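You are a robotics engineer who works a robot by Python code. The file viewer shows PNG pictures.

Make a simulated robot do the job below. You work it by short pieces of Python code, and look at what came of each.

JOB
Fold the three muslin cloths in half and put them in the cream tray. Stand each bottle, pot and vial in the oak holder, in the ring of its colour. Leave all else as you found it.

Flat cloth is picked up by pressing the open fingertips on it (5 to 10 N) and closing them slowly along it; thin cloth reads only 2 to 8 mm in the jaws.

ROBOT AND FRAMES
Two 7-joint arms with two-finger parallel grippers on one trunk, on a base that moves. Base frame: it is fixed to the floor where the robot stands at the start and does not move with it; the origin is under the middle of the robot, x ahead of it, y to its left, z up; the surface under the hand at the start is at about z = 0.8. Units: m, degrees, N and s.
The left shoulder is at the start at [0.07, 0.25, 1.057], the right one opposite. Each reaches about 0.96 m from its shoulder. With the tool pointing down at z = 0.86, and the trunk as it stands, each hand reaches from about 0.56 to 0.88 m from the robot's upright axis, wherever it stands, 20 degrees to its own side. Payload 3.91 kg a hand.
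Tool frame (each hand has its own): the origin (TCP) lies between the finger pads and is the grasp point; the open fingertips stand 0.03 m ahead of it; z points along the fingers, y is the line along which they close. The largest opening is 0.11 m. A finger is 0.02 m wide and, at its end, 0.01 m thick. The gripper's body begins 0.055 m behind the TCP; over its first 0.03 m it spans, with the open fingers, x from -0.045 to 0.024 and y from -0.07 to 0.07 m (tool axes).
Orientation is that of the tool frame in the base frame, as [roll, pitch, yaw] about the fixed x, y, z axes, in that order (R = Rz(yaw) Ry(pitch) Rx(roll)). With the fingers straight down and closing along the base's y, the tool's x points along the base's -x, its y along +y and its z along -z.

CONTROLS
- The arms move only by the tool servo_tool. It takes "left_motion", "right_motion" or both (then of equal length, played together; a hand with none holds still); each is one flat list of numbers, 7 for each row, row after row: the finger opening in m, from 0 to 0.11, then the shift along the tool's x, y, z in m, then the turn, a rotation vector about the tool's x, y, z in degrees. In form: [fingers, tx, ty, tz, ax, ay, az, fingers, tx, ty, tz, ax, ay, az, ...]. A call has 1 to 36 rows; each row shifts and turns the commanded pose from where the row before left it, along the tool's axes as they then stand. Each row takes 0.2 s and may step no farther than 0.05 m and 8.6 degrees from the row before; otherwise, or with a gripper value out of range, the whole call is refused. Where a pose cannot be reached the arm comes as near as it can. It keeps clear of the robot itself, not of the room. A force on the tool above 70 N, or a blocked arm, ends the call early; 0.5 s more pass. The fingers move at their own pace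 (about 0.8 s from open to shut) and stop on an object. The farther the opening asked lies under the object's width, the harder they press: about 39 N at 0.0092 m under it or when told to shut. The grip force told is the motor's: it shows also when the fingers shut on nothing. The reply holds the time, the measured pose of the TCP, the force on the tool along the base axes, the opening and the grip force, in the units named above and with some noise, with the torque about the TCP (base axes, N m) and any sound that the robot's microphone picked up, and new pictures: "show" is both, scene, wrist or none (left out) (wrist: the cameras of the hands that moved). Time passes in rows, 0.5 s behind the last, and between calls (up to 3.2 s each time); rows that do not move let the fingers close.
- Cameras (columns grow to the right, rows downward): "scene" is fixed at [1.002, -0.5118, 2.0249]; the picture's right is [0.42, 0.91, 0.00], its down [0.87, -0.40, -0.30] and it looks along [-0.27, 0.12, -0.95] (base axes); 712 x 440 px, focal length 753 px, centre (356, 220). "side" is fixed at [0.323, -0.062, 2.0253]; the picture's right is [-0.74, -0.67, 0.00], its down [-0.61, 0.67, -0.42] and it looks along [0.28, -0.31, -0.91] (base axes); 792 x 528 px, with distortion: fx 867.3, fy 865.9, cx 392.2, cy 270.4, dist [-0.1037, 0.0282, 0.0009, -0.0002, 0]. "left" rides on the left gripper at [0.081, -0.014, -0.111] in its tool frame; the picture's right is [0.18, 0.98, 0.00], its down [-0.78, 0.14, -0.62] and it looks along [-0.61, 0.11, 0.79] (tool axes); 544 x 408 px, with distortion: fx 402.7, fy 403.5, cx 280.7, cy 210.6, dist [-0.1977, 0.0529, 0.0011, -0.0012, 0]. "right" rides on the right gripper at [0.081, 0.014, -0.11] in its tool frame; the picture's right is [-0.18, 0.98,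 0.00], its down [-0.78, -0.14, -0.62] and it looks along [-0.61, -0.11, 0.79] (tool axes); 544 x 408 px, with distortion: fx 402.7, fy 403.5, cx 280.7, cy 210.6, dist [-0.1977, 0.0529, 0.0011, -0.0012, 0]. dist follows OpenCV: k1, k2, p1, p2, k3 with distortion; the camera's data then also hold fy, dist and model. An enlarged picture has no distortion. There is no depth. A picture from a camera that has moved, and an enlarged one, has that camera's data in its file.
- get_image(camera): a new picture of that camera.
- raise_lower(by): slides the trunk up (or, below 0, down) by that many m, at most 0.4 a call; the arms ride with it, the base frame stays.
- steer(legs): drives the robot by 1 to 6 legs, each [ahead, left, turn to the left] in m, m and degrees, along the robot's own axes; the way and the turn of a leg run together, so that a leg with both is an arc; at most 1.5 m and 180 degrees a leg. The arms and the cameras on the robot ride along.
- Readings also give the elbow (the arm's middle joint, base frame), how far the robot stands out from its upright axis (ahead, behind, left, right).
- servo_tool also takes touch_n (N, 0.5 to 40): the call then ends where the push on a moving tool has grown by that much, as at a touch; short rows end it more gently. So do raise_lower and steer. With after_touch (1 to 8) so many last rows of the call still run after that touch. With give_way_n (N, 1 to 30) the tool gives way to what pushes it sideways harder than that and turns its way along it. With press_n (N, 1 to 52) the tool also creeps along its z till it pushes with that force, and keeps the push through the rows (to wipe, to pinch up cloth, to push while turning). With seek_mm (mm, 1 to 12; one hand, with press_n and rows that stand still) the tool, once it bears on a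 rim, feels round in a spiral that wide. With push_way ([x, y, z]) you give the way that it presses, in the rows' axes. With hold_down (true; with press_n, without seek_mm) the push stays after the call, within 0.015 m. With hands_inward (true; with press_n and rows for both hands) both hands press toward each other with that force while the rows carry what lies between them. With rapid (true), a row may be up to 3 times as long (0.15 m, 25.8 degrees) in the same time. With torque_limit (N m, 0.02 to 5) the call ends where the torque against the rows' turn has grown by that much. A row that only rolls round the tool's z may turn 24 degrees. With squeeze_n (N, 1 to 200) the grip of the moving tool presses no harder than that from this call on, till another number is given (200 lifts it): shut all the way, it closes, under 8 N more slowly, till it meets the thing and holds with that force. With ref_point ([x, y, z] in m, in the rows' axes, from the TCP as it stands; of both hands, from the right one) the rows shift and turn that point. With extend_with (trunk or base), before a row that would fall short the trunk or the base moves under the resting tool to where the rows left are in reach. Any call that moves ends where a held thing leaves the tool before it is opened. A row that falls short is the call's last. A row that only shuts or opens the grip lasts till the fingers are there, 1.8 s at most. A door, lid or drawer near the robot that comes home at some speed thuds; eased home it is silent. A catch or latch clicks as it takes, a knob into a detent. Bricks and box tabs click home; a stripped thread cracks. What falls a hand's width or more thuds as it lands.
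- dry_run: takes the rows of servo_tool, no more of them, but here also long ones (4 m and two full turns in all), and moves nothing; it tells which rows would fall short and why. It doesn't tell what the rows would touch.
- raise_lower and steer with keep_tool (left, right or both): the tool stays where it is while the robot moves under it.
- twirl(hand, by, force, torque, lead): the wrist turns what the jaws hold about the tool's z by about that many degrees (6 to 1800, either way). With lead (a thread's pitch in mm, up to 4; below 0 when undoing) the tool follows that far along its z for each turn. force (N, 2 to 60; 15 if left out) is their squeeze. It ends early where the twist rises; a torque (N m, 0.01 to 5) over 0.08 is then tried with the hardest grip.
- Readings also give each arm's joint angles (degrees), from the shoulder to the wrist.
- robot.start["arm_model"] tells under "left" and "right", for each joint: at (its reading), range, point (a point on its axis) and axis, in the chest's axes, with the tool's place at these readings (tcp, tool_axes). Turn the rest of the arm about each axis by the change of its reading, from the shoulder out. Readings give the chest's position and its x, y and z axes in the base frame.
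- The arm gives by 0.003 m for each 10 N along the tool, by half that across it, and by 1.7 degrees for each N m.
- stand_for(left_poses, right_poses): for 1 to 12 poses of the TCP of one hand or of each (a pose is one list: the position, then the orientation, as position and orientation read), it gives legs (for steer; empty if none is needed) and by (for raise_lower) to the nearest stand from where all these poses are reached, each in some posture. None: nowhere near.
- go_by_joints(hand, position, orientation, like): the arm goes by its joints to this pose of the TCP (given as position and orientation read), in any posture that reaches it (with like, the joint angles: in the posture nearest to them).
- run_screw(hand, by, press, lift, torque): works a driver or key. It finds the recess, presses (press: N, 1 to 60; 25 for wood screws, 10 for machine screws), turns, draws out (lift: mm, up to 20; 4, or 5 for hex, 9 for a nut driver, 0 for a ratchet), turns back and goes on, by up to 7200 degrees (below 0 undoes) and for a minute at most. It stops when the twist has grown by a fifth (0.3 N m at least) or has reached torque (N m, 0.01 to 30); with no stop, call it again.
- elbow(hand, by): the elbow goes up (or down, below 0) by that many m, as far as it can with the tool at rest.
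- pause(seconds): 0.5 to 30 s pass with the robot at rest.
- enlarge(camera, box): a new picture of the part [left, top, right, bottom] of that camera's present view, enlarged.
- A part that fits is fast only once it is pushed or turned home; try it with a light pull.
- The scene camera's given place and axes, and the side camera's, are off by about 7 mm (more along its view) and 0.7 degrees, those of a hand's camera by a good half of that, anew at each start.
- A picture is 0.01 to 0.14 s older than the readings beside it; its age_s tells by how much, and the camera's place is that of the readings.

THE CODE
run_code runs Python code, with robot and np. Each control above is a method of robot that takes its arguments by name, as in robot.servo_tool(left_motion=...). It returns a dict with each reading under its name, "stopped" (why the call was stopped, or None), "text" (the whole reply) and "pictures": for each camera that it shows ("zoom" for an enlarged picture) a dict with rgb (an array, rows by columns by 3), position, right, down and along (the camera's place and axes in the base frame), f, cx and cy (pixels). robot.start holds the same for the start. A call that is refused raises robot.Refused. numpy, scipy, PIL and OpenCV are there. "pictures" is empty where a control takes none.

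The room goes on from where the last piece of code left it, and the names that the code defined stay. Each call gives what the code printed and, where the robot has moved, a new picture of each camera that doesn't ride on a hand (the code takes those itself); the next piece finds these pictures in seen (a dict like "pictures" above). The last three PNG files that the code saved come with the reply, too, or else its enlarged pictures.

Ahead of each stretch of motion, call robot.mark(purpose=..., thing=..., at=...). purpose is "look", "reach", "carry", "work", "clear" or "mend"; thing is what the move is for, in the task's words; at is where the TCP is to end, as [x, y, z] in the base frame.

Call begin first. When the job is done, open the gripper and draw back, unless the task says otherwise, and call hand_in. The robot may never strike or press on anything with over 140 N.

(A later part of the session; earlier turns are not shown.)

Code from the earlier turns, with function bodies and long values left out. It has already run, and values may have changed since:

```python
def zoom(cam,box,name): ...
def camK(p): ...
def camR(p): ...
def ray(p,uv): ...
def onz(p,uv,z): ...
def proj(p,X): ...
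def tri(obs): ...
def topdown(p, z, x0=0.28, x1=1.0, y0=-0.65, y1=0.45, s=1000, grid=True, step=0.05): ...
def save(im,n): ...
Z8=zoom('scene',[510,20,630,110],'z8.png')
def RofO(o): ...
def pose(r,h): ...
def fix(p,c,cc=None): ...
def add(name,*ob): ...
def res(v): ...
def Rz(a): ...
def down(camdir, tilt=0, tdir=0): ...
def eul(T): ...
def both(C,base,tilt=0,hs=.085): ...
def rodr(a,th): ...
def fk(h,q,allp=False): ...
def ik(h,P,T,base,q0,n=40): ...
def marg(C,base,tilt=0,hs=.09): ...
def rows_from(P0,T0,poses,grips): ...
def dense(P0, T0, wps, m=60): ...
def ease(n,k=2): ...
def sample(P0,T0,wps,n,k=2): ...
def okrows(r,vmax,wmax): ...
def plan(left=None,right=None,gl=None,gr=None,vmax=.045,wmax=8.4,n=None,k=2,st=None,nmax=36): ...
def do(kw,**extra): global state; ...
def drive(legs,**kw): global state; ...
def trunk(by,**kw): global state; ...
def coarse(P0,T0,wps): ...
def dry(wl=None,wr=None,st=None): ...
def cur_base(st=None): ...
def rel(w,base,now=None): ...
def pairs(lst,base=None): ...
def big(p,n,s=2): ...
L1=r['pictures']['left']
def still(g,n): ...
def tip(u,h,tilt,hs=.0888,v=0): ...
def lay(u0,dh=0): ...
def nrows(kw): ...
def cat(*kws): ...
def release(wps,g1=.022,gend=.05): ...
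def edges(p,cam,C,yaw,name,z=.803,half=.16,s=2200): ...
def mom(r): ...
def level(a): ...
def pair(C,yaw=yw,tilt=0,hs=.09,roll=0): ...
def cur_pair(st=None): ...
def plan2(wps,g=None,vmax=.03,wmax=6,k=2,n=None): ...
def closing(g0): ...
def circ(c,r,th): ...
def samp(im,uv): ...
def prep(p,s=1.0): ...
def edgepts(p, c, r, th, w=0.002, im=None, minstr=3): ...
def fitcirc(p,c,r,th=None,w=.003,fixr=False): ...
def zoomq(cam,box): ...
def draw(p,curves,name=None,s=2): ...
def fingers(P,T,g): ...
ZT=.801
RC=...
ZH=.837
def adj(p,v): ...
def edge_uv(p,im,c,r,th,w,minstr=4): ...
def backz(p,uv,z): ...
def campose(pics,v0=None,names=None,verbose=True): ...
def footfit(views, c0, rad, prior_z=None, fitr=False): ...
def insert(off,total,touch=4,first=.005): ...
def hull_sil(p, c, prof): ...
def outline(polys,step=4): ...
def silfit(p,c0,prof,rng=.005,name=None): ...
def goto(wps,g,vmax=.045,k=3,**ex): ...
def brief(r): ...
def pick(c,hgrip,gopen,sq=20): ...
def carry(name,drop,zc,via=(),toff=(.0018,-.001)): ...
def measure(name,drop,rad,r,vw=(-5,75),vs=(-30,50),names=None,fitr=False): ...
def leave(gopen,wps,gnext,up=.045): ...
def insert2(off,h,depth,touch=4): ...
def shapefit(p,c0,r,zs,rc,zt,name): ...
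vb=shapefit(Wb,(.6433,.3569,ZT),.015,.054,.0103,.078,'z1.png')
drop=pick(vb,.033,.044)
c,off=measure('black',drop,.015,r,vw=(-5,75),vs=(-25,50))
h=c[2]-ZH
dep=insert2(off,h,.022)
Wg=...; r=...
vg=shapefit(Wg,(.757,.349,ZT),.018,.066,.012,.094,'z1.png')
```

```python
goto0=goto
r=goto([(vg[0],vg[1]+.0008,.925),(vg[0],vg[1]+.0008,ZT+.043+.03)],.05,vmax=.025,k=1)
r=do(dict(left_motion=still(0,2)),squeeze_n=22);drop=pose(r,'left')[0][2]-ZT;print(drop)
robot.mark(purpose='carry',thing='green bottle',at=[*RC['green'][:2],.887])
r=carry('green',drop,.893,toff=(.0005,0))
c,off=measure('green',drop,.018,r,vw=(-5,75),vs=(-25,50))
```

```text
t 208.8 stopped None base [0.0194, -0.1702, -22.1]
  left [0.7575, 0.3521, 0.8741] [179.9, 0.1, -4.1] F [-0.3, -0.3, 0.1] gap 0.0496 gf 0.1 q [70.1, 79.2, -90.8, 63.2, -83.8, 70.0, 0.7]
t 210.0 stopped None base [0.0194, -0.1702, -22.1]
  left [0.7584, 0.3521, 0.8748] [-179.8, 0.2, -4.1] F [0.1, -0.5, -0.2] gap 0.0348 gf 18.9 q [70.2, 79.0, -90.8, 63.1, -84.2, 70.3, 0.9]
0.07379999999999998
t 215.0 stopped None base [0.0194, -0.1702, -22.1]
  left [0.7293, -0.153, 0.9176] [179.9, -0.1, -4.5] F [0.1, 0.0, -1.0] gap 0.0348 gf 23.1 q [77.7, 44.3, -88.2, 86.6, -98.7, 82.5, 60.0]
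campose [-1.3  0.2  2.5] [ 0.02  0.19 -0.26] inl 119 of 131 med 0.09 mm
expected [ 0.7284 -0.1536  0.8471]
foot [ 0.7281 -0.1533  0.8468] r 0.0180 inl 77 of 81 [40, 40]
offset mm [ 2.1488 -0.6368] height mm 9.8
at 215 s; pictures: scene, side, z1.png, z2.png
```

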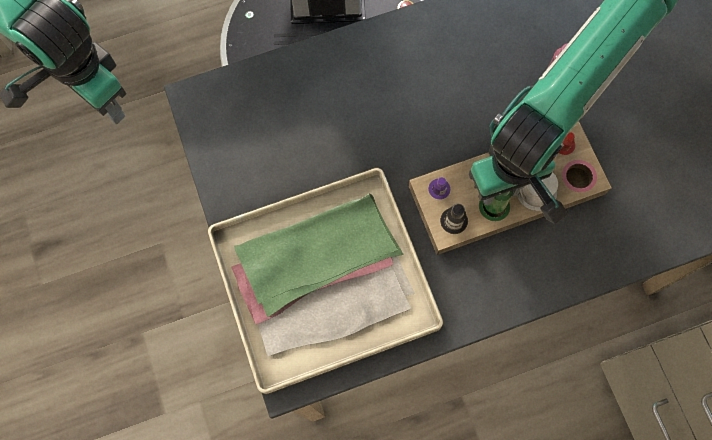

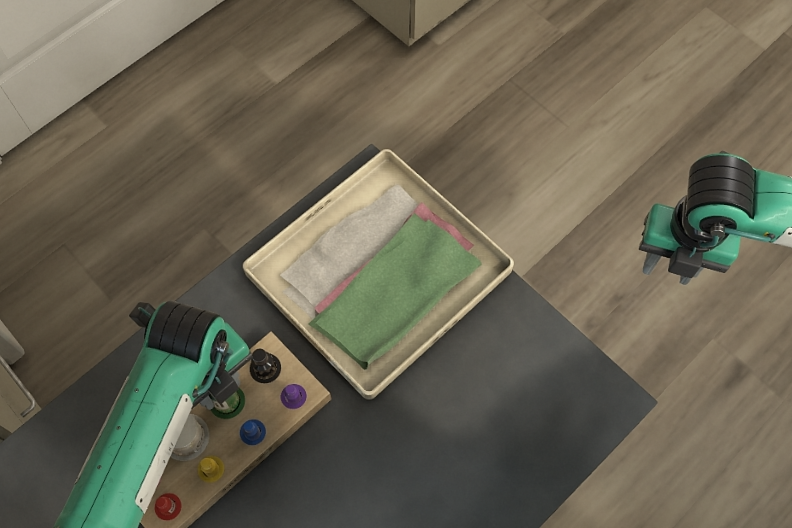

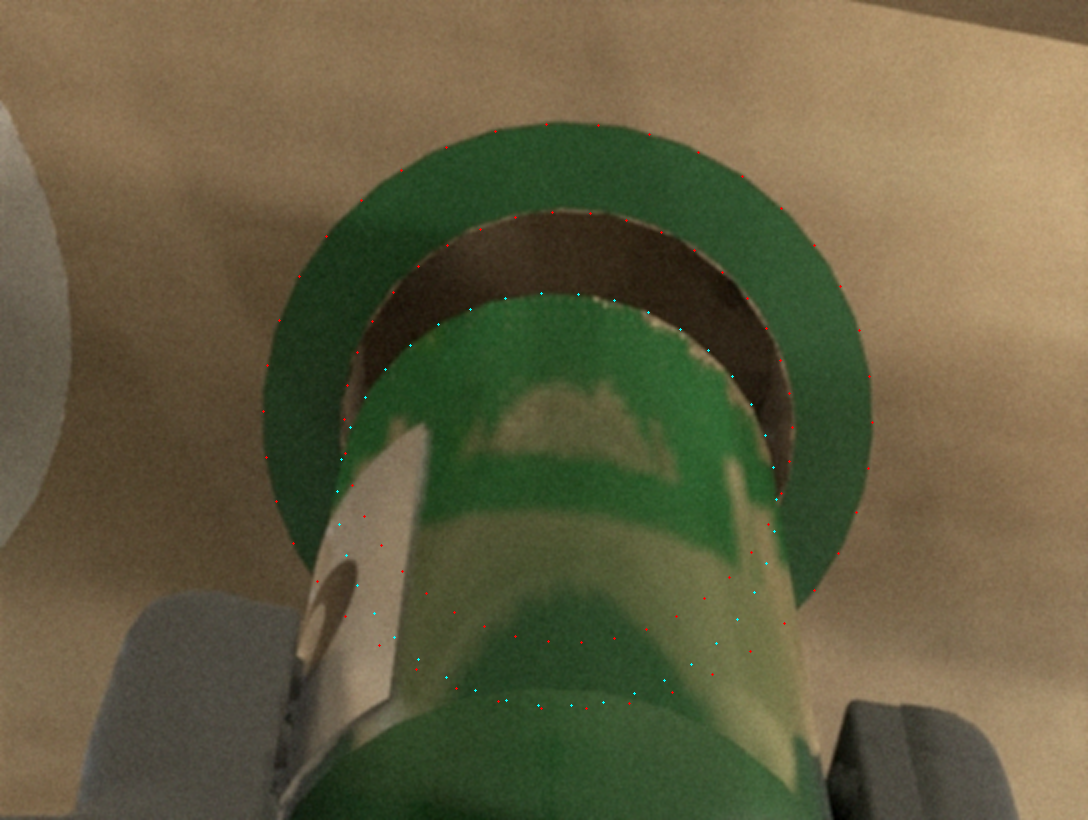

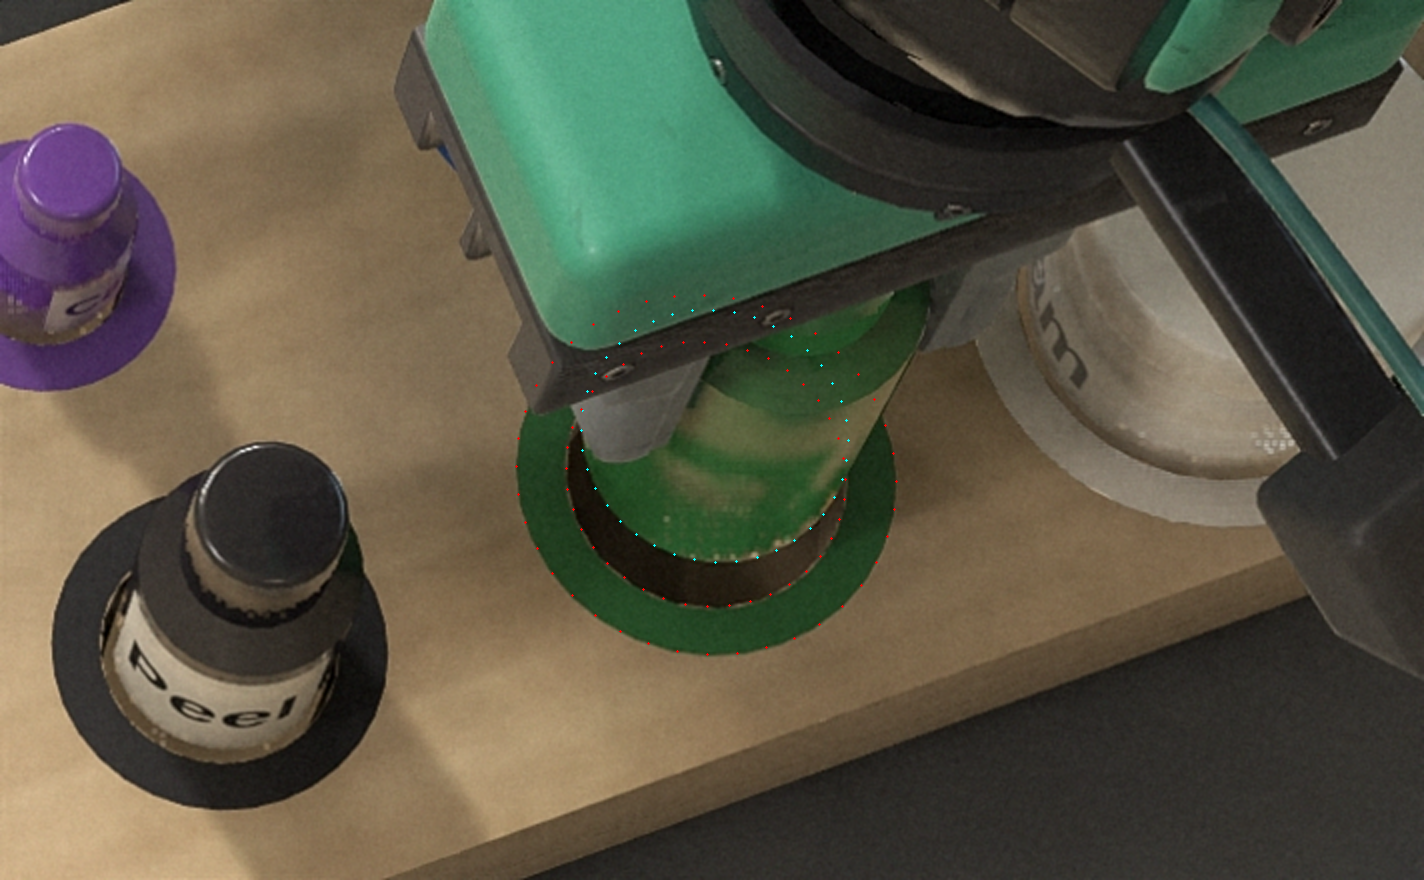

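```python
Xp,e=tri([(fix(Z8,'scene'),(356.5,149)),(fix(L1,'left'),(667/2,156/2))]);print('pink cap',Xp,e)
print('pink base',onz(fix(Z8,'scene'),(285,290),.805))
h=c[2]-ZH
dep=insert2(off,h,.022)
if dep>.016:
    robot.mark(purpose='reach',thing='pink bottle',at=[.558,.061,.895])
    r=leave(.045,[(.68,-.09,.995),(.57,.048,1.003),(.558,.061,.99)],.06,up=.065)
    big(r['pictures']['left'],'left.png')
    Wp=fix(zoomq('left',[150,0,410,195]),'left');big(Wp,'z1.png')
```

```text
pink cap [0.5604 0.0593 0.9143] [0.00010590502808983391, 0.00010590502808982099]
pink base [0.5568 0.0639 0.805 ]
t 215.7 stopped None base [0.0194, -0.1702, -22.1]
  left [0.7319, -0.1539, 0.91] [180.0, -0.1, -4.5] F [0.3, -0.2, -0.8] gap 0.0348 gf 23.4 q [77.2, 43.9, -88.3, 85.6, -98.9, 81.9, 59.5]
stage 1 moved [ 2.6 -0.9 -7.6] left over [-0.5  0.3]
t 217.8 stopped stopped in row 7 (left hand): the force on the tool changed by as much as was asked; the commanded pose now lies on the row's line, as far along as the tool got base [0.0194, -0.1702, -22.1]
  left [0.7312, -0.1543, 0.8893] [180.0, -0.1, -4.5] F [-0.1, -0.1, 0.2] gap 0.0348 gf 23.1 q [75.5, 43.3, -88.7, 84.6, -100.0, 80.2, 59.3]
moved mm [ -0.7  -0.4 -20.7]
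depth mm 18.5
t 221.4 stopped None base [0.0194, -0.1702, -22.1]
  left [0.5578, 0.0625, 0.9887] [179.6, 0.0, -4.1] F [0.0, -0.4, 0.2] gap 0.0596 gf 0.0 q [78.3, 85.8, -85.3, 127.1, -94.8, 84.6, 59.2]
at 221 s; pictures: scene, side, left.png, z1.png
```

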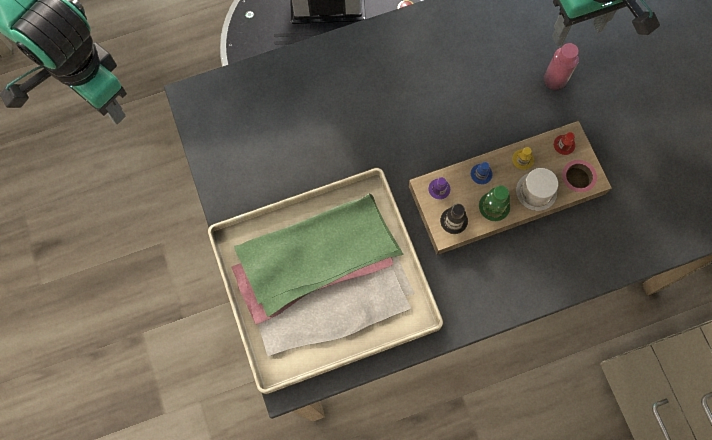

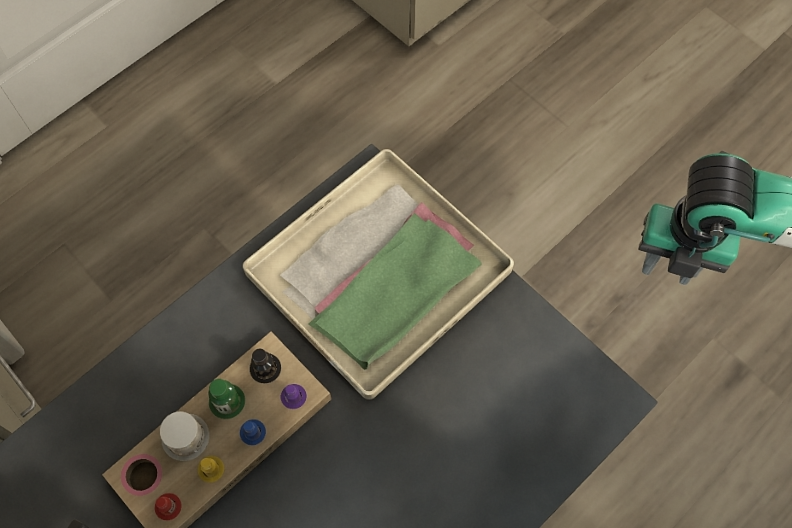

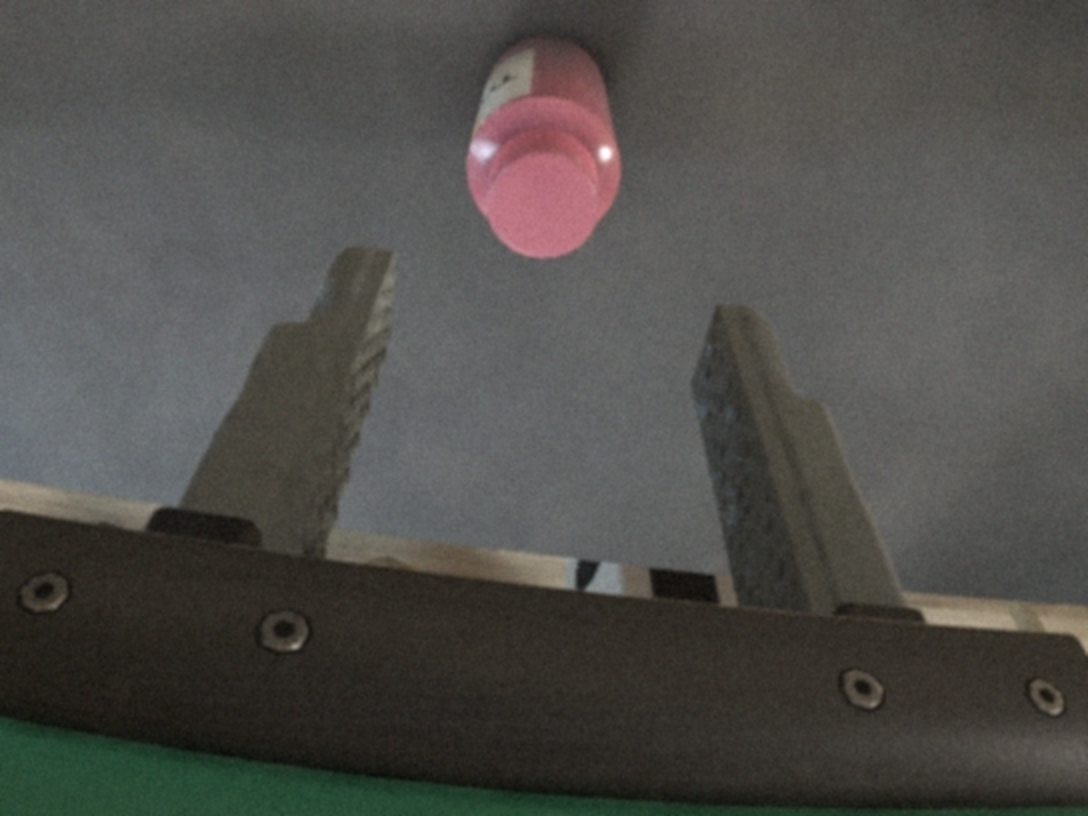

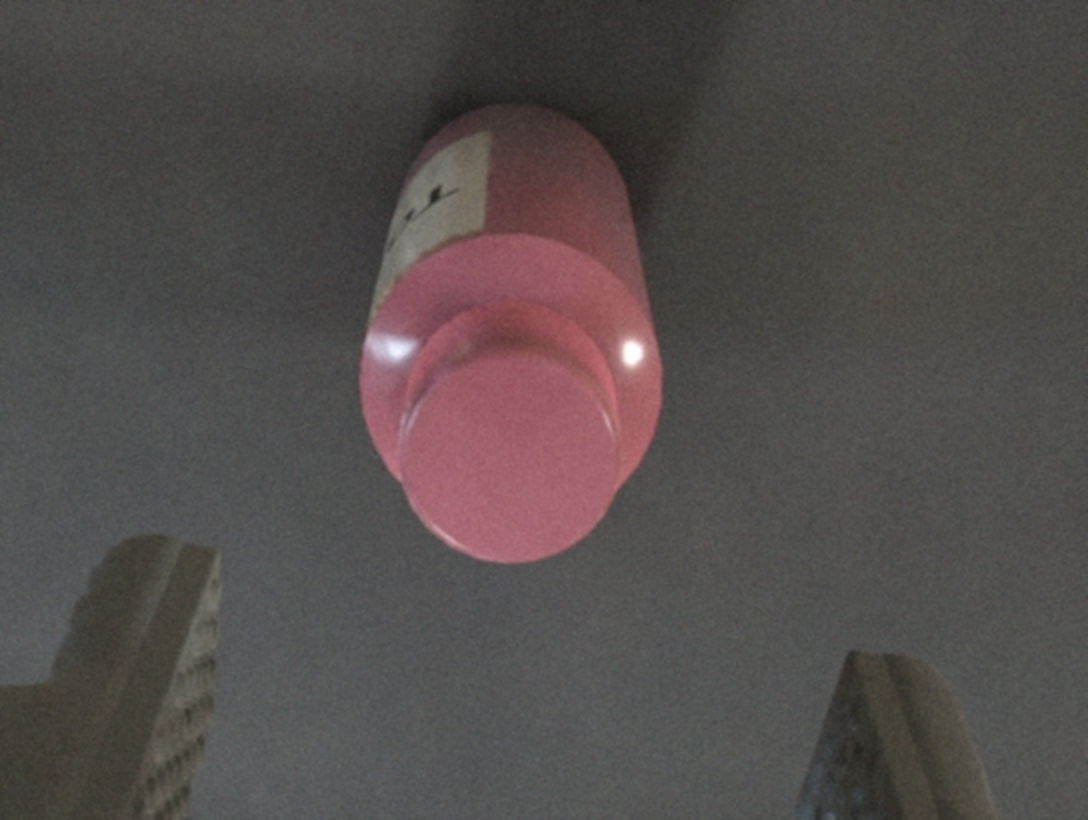

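```python
vp=shapefit(Wp,(.559,.063,ZT),.021,.086,.0135,.113,'z1.png')
```

```text
silfit [0.558 0.064 0.801] score 4.41
shape [0.558  0.0638 0.0783 0.0142 0.1019] -7.636690440177868
at 221 s; pictures: z1.png
```

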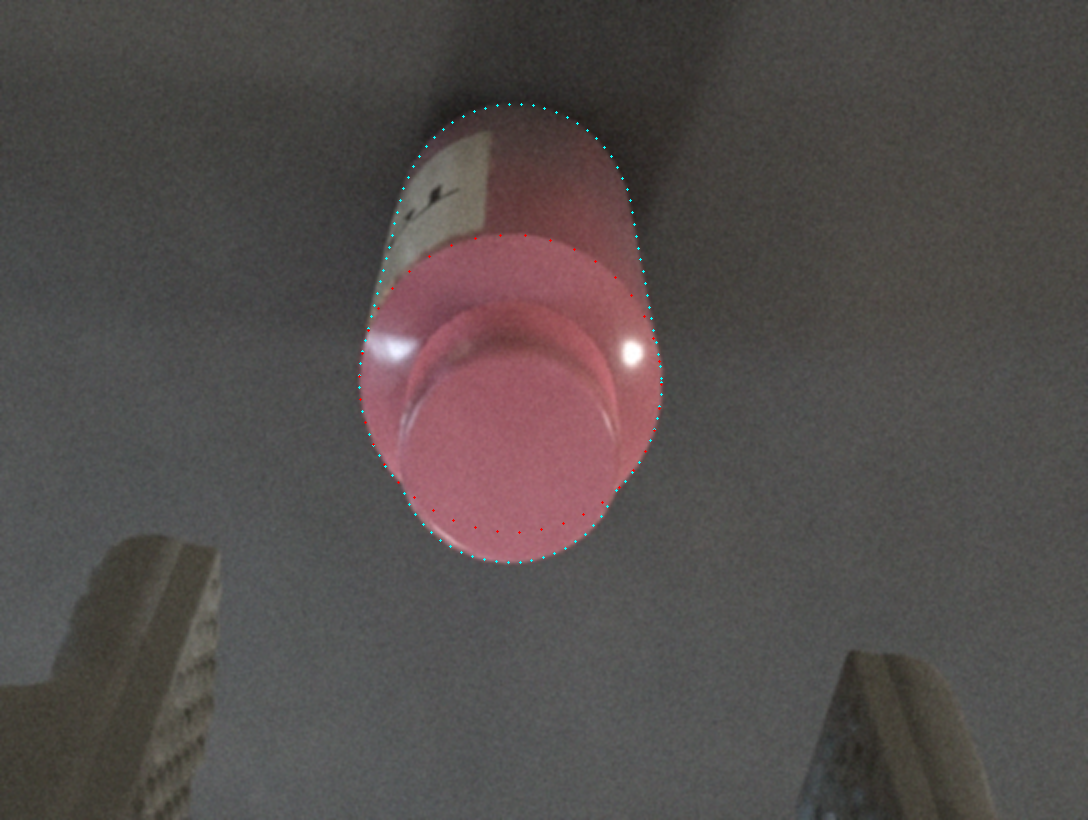

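```python
r=goto([(vp[0],vp[1]+.0008,.94),(vp[0],vp[1]+.0008,ZT+.053+.03)],.056,vmax=.025,k=1)
r=do(dict(left_motion=still(0,2)),squeeze_n=22);drop=pose(r,'left')[0][2]-ZT;print(drop)
robot.mark(purpose='carry',thing='pink bottle',at=[*RC['pink'][:2],.897])
r=carry('pink',drop,.892,toff=(.0012,0))
c,off=measure('pink',drop,.021,r,vw=(-5,75),vs=(-35,50))
```

```text
t 223.0 stopped None base [0.0194, -0.1702, -22.1]
  left [0.5576, 0.0652, 0.8845] [180.0, -0.1, -4.5] F [0.1, 0.0, 0.3] gap 0.0556 gf 0.0 q [67.6, 82.4, -91.1, 122.7, -105.9, 72.1, 60.2]
t 224.4 stopped None base [0.0194, -0.1702, -22.1]
  left [0.5583, 0.0644, 0.8847] [179.9, 0.1, -4.6] F [0.4, -0.8, -0.1] gap 0.0412 gf 18.6 q [67.6, 82.2, -91.0, 122.6, -105.5, 72.2, 60.0]
0.0837
t 227.7 stopped None base [0.0194, -0.1702, -22.1]
  left [0.7429, -0.0019, 0.9259] [-179.6, 0.0, -4.1] F [0.1, -0.3, -1.2] gap 0.0412 gf 19.4 q [77.1, 60.9, -87.5, 90.4, -96.8, 81.4, 47.7]
campose [-1.4  0.7  2.1] [-0.34  0.12 -0.27] inl 48 of 65 med 0.12 mm
expected [ 0.7419 -0.002   0.8451]
foot [ 0.7413 -0.0021  0.8453] r 0.0210 inl 78 of 81 [40, 40]
offset mm [0.5438 0.9326] height mm 8.3
at 228 s; pictures: scene, side, z1.png, z2.png
```

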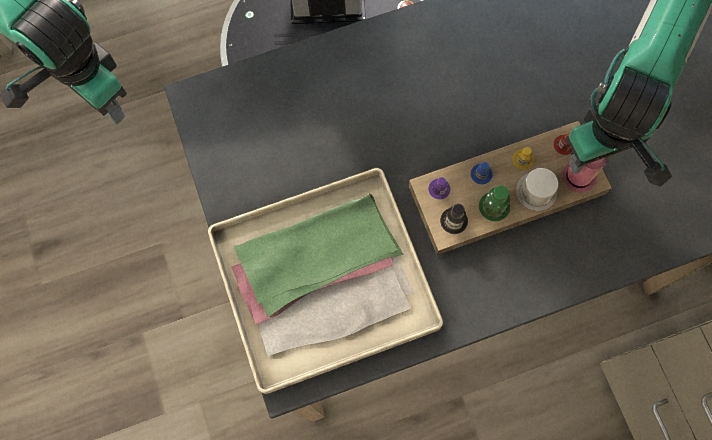

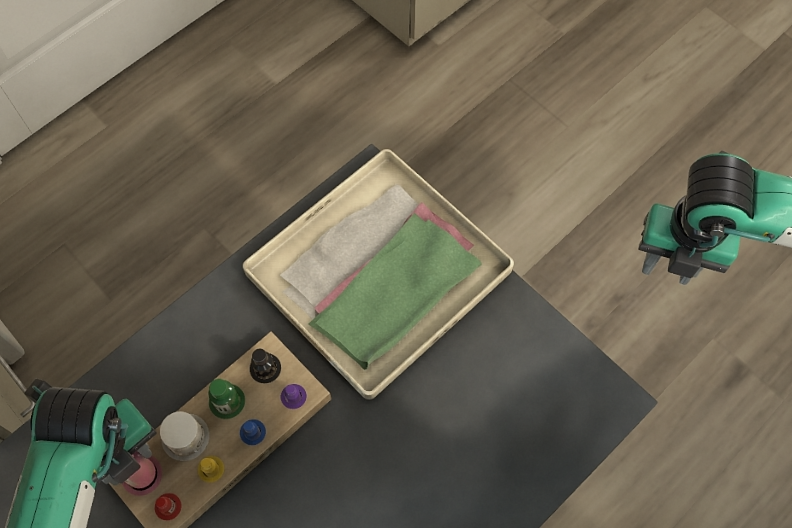

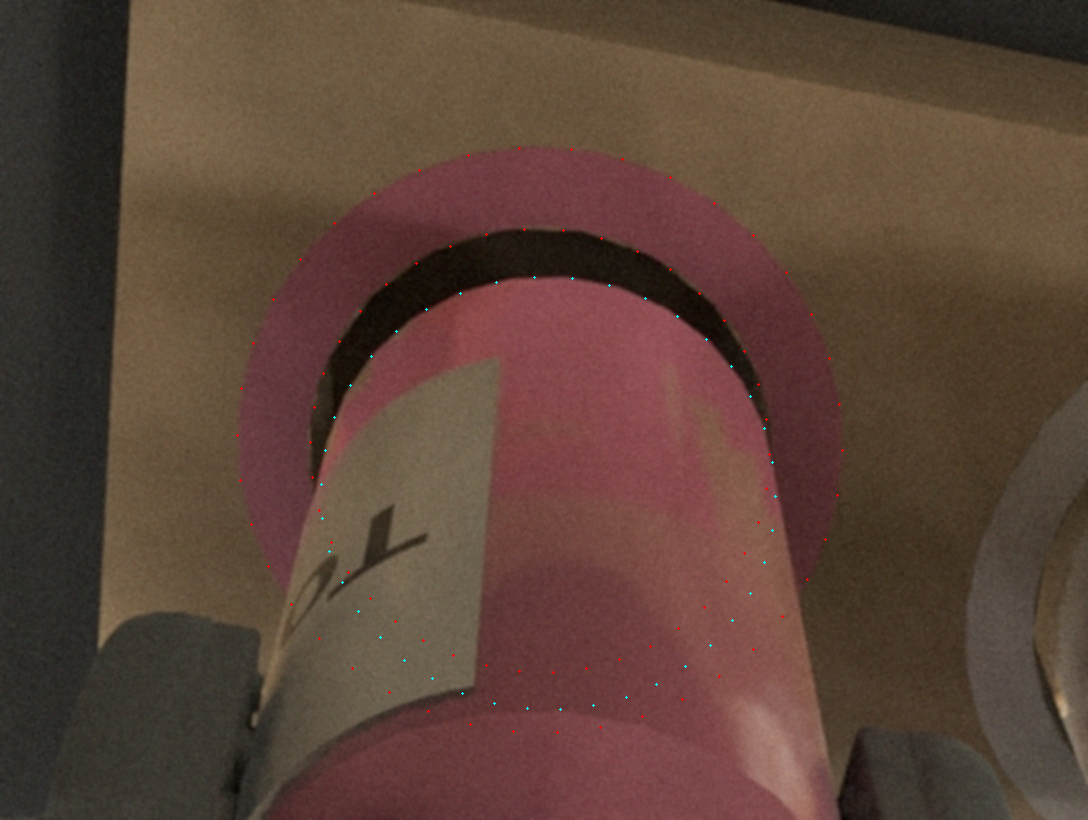

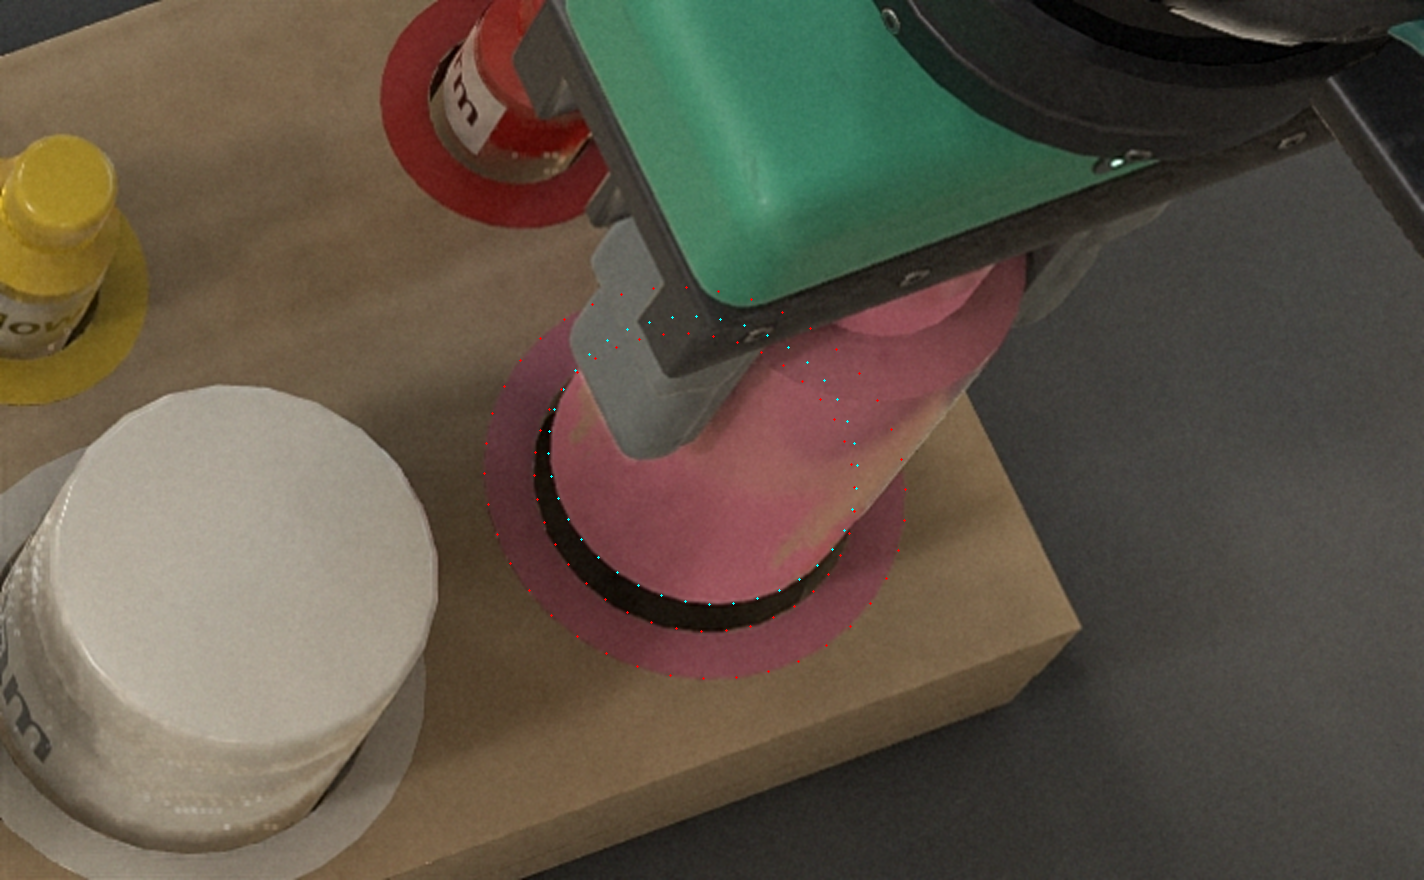

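```python
h=c[2]-ZH
dep=insert2(off,h,.022)
if dep>.016:
    robot.mark(purpose='clear',thing='pink bottle',at=[.58,.2,1.05])
    r=leave(.052,[(.69,.06,1.02),(.58,.2,1.05)],.09,up=.075)
    F1=zoom('scene',[400,110,640,270],'z1.png');F2=zoom('side',[90,320,340,528],'z2.png');F3=zoom('side',[230,140,530,410],'z3.png')
```

```text
t 228.3 stopped None base [0.0194, -0.1702, -22.1]
  left [0.7436, -0.0008, 0.9205] [-179.6, 0.0, -4.1] F [-0.1, -0.2, -1.5] gap 0.0412 gf 18.1 q [76.6, 60.8, -87.6, 90.1, -97.0, 80.8, 47.4]
stage 1 moved [ 0.7  1.1 -5.4] left over [-0.2 -0.2]
t 230.4 stopped stopped in row 7 (left hand): the force on the tool changed by as much as was asked; the commanded pose now lies on the row's line, as far along as the tool got base [0.0194, -0.1702, -22.1]
  left [0.7437, -0.0004, 0.8991] [-179.6, 0.0, -4.1] F [0.1, -0.5, -1.2] gap 0.0412 gf 18.8 q [74.7, 60.2, -87.9, 88.9, -97.9, 78.8, 47.2]
moved mm [  0.1   0.4 -21.4]
depth mm 18.5
t 233.6 stopped None base [0.0194, -0.1702, -22.1]
  left [0.5792, 0.2007, 1.0493] [-179.9, -0.1, -4.5] F [0.0, -0.3, 0.1] gap 0.0904 gf 0.1 q [84.8, 100.1, -82.7, 117.9, -88.4, 91.3, 35.2]
z1.png {'position': array([ 1.002 , -0.5118,  2.0249]), 'right': array([0.4157, 0.9095, 0.    ]), 'down': array([ 0.8679, -0.3966, -0.299 ]), 'along': array([-0.2719,  0.1243, -0.9543]), 'f': 2069.9, 'cx': -95.0, 'cy': 302.5, 'age_s': 0.023, 'rgb': (440, 712, 3)}
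z2.png {'position': array([ 0.323 , -0.062 ,  2.0253]), 'right': array([-0.7391, -0.6736,  0.    ]), 'down': array([-0.6124,  0.6721, -0.4163]), 'along': array([ 0.2804, -0.3077, -0.9092]), 'f': 2127.1, 'cx': 838.3, 'cy': -122.0, 'age_s': 0.03, 'rgb': (524, 792, 3)}
z3.png {'position': array([ 0.323 , -0.062 ,  2.0253]), 'right': array([-0.7391, -0.6736,  0.    ]), 'down': array([-0.6124,  0.6721, -0.4163]), 'along': array([ 0.2804, -0.3077, -0.9092]), 'f': 1669.3, 'cx': 419.7, 'cy': 253.0, 'age_s': 0.03, 'rgb': (524, 792, 3)}
at 234 s; pictures: scene, side, z1.png, z2.png, z3.png
```

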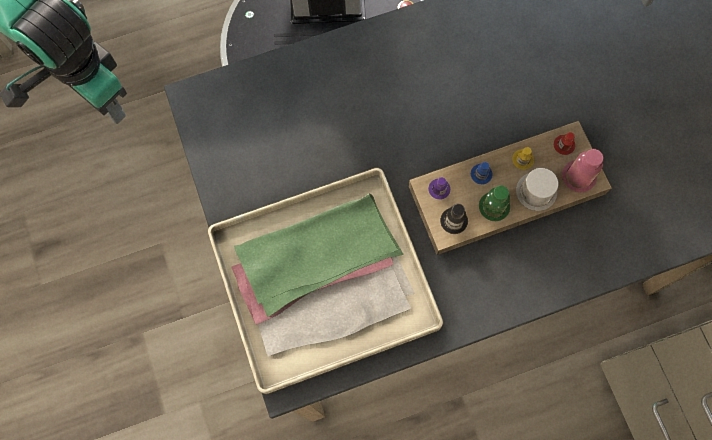

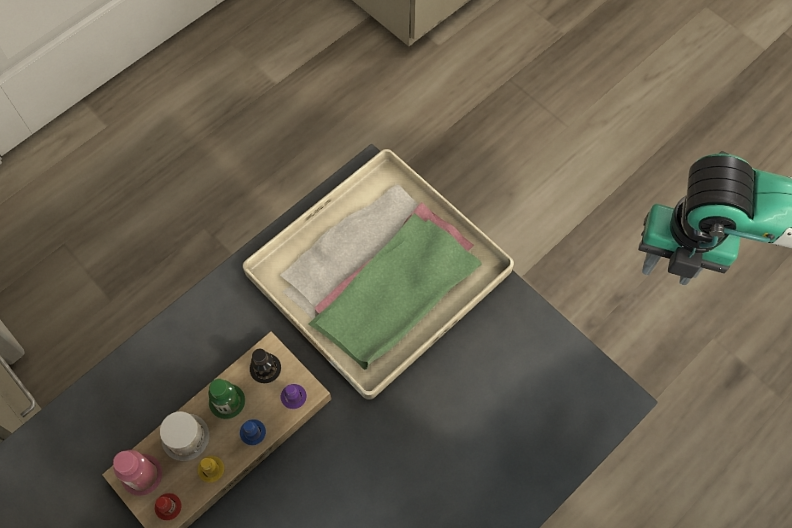

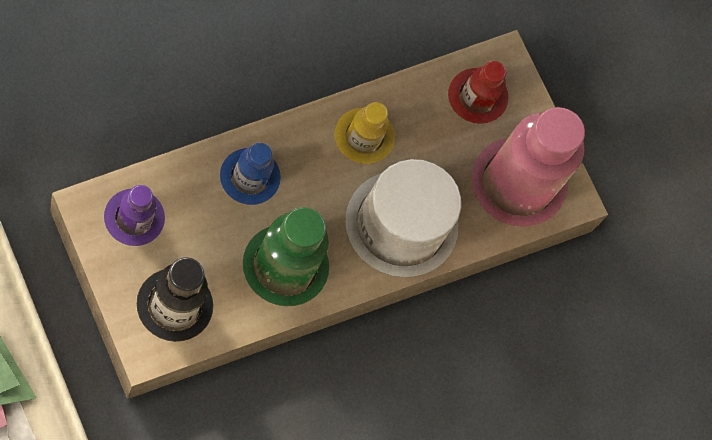

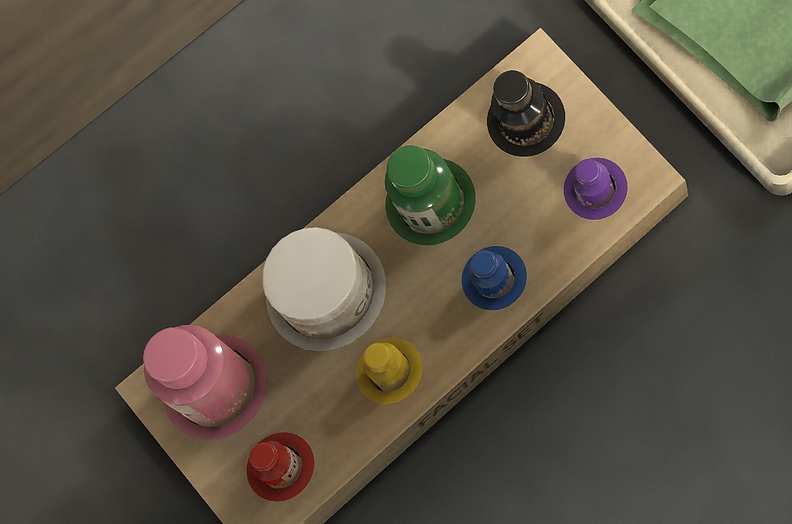

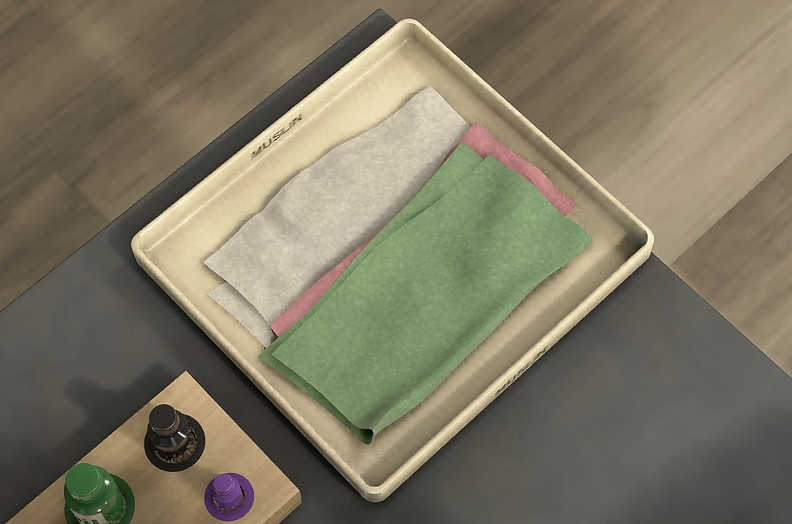

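```python
a,b=fix(F1,'scene'),fix(F2,'side')
for k,(u,w,H_) in {'purple':((141,196),(590,171),.056),'blue':((260,154),(484,262),.056),'yellow':((376,113),(376,355),.056),'red':((494,72),(260,455),.056),'black':((186,274),(510,87),.077),'green':((305,227),(409,166),.089),'white':((417,200),(310,274),.058),'pink':((561,130),(170,351),.104)}.items():
    X,e=tri([(a,u),(b,w)]);print(k,'top off ring centre mm',np.round(1000*(X[:2]-RC[k][:2]),1),'foot under holder top mm %.1f'%(1000*(ZH-(X[2]-H_))))
S9=fix(zoomq('scene',[200,170,450,395]),'scene');D9=fix(F3,'side')
for n,u,w in(('green top R',(225,263),(491,156)),('green bottom R',(245,286),(462,143)),('green top L',(497,158),(272,354)),('grey top L',(524,272),(204,263))): print(n,tri([(S9,u),(D9,w)])[0])
```

```text
purple top off ring centre mm [-0.4  0.2] foot under holder top mm 20.8
blue top off ring centre mm [-0.   0.3] foot under holder top mm 19.8
yellow top off ring centre mm [ 0.2 -0.8] foot under holder top mm 18.9
red top off ring centre mm [0.9 0.5] foot under holder top mm 18.9
black top off ring centre mm [0.2 0.3] foot under holder top mm 19.2
green top off ring centre mm [-0.1 -0.3] foot under holder top mm 21.0
white top off ring centre mm [-0.3  0.1] foot under holder top mm 18.2
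pink top off ring centre mm [ 1.1 -0.8] foot under holder top mm 18.3
green top R [ 0.715  -0.5712  0.8166]
green bottom R [ 0.7399 -0.5634  0.8186]
green top L [ 0.7272 -0.3284  0.8152]
grey top L [ 0.8233 -0.3489  0.81  ]
at 234 s; pictures: 290_zoom.png
```

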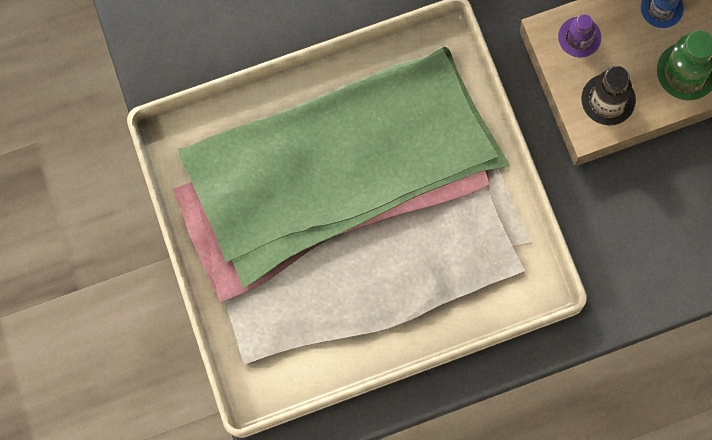

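Request:
hand_in()

```text
Handed in.
```

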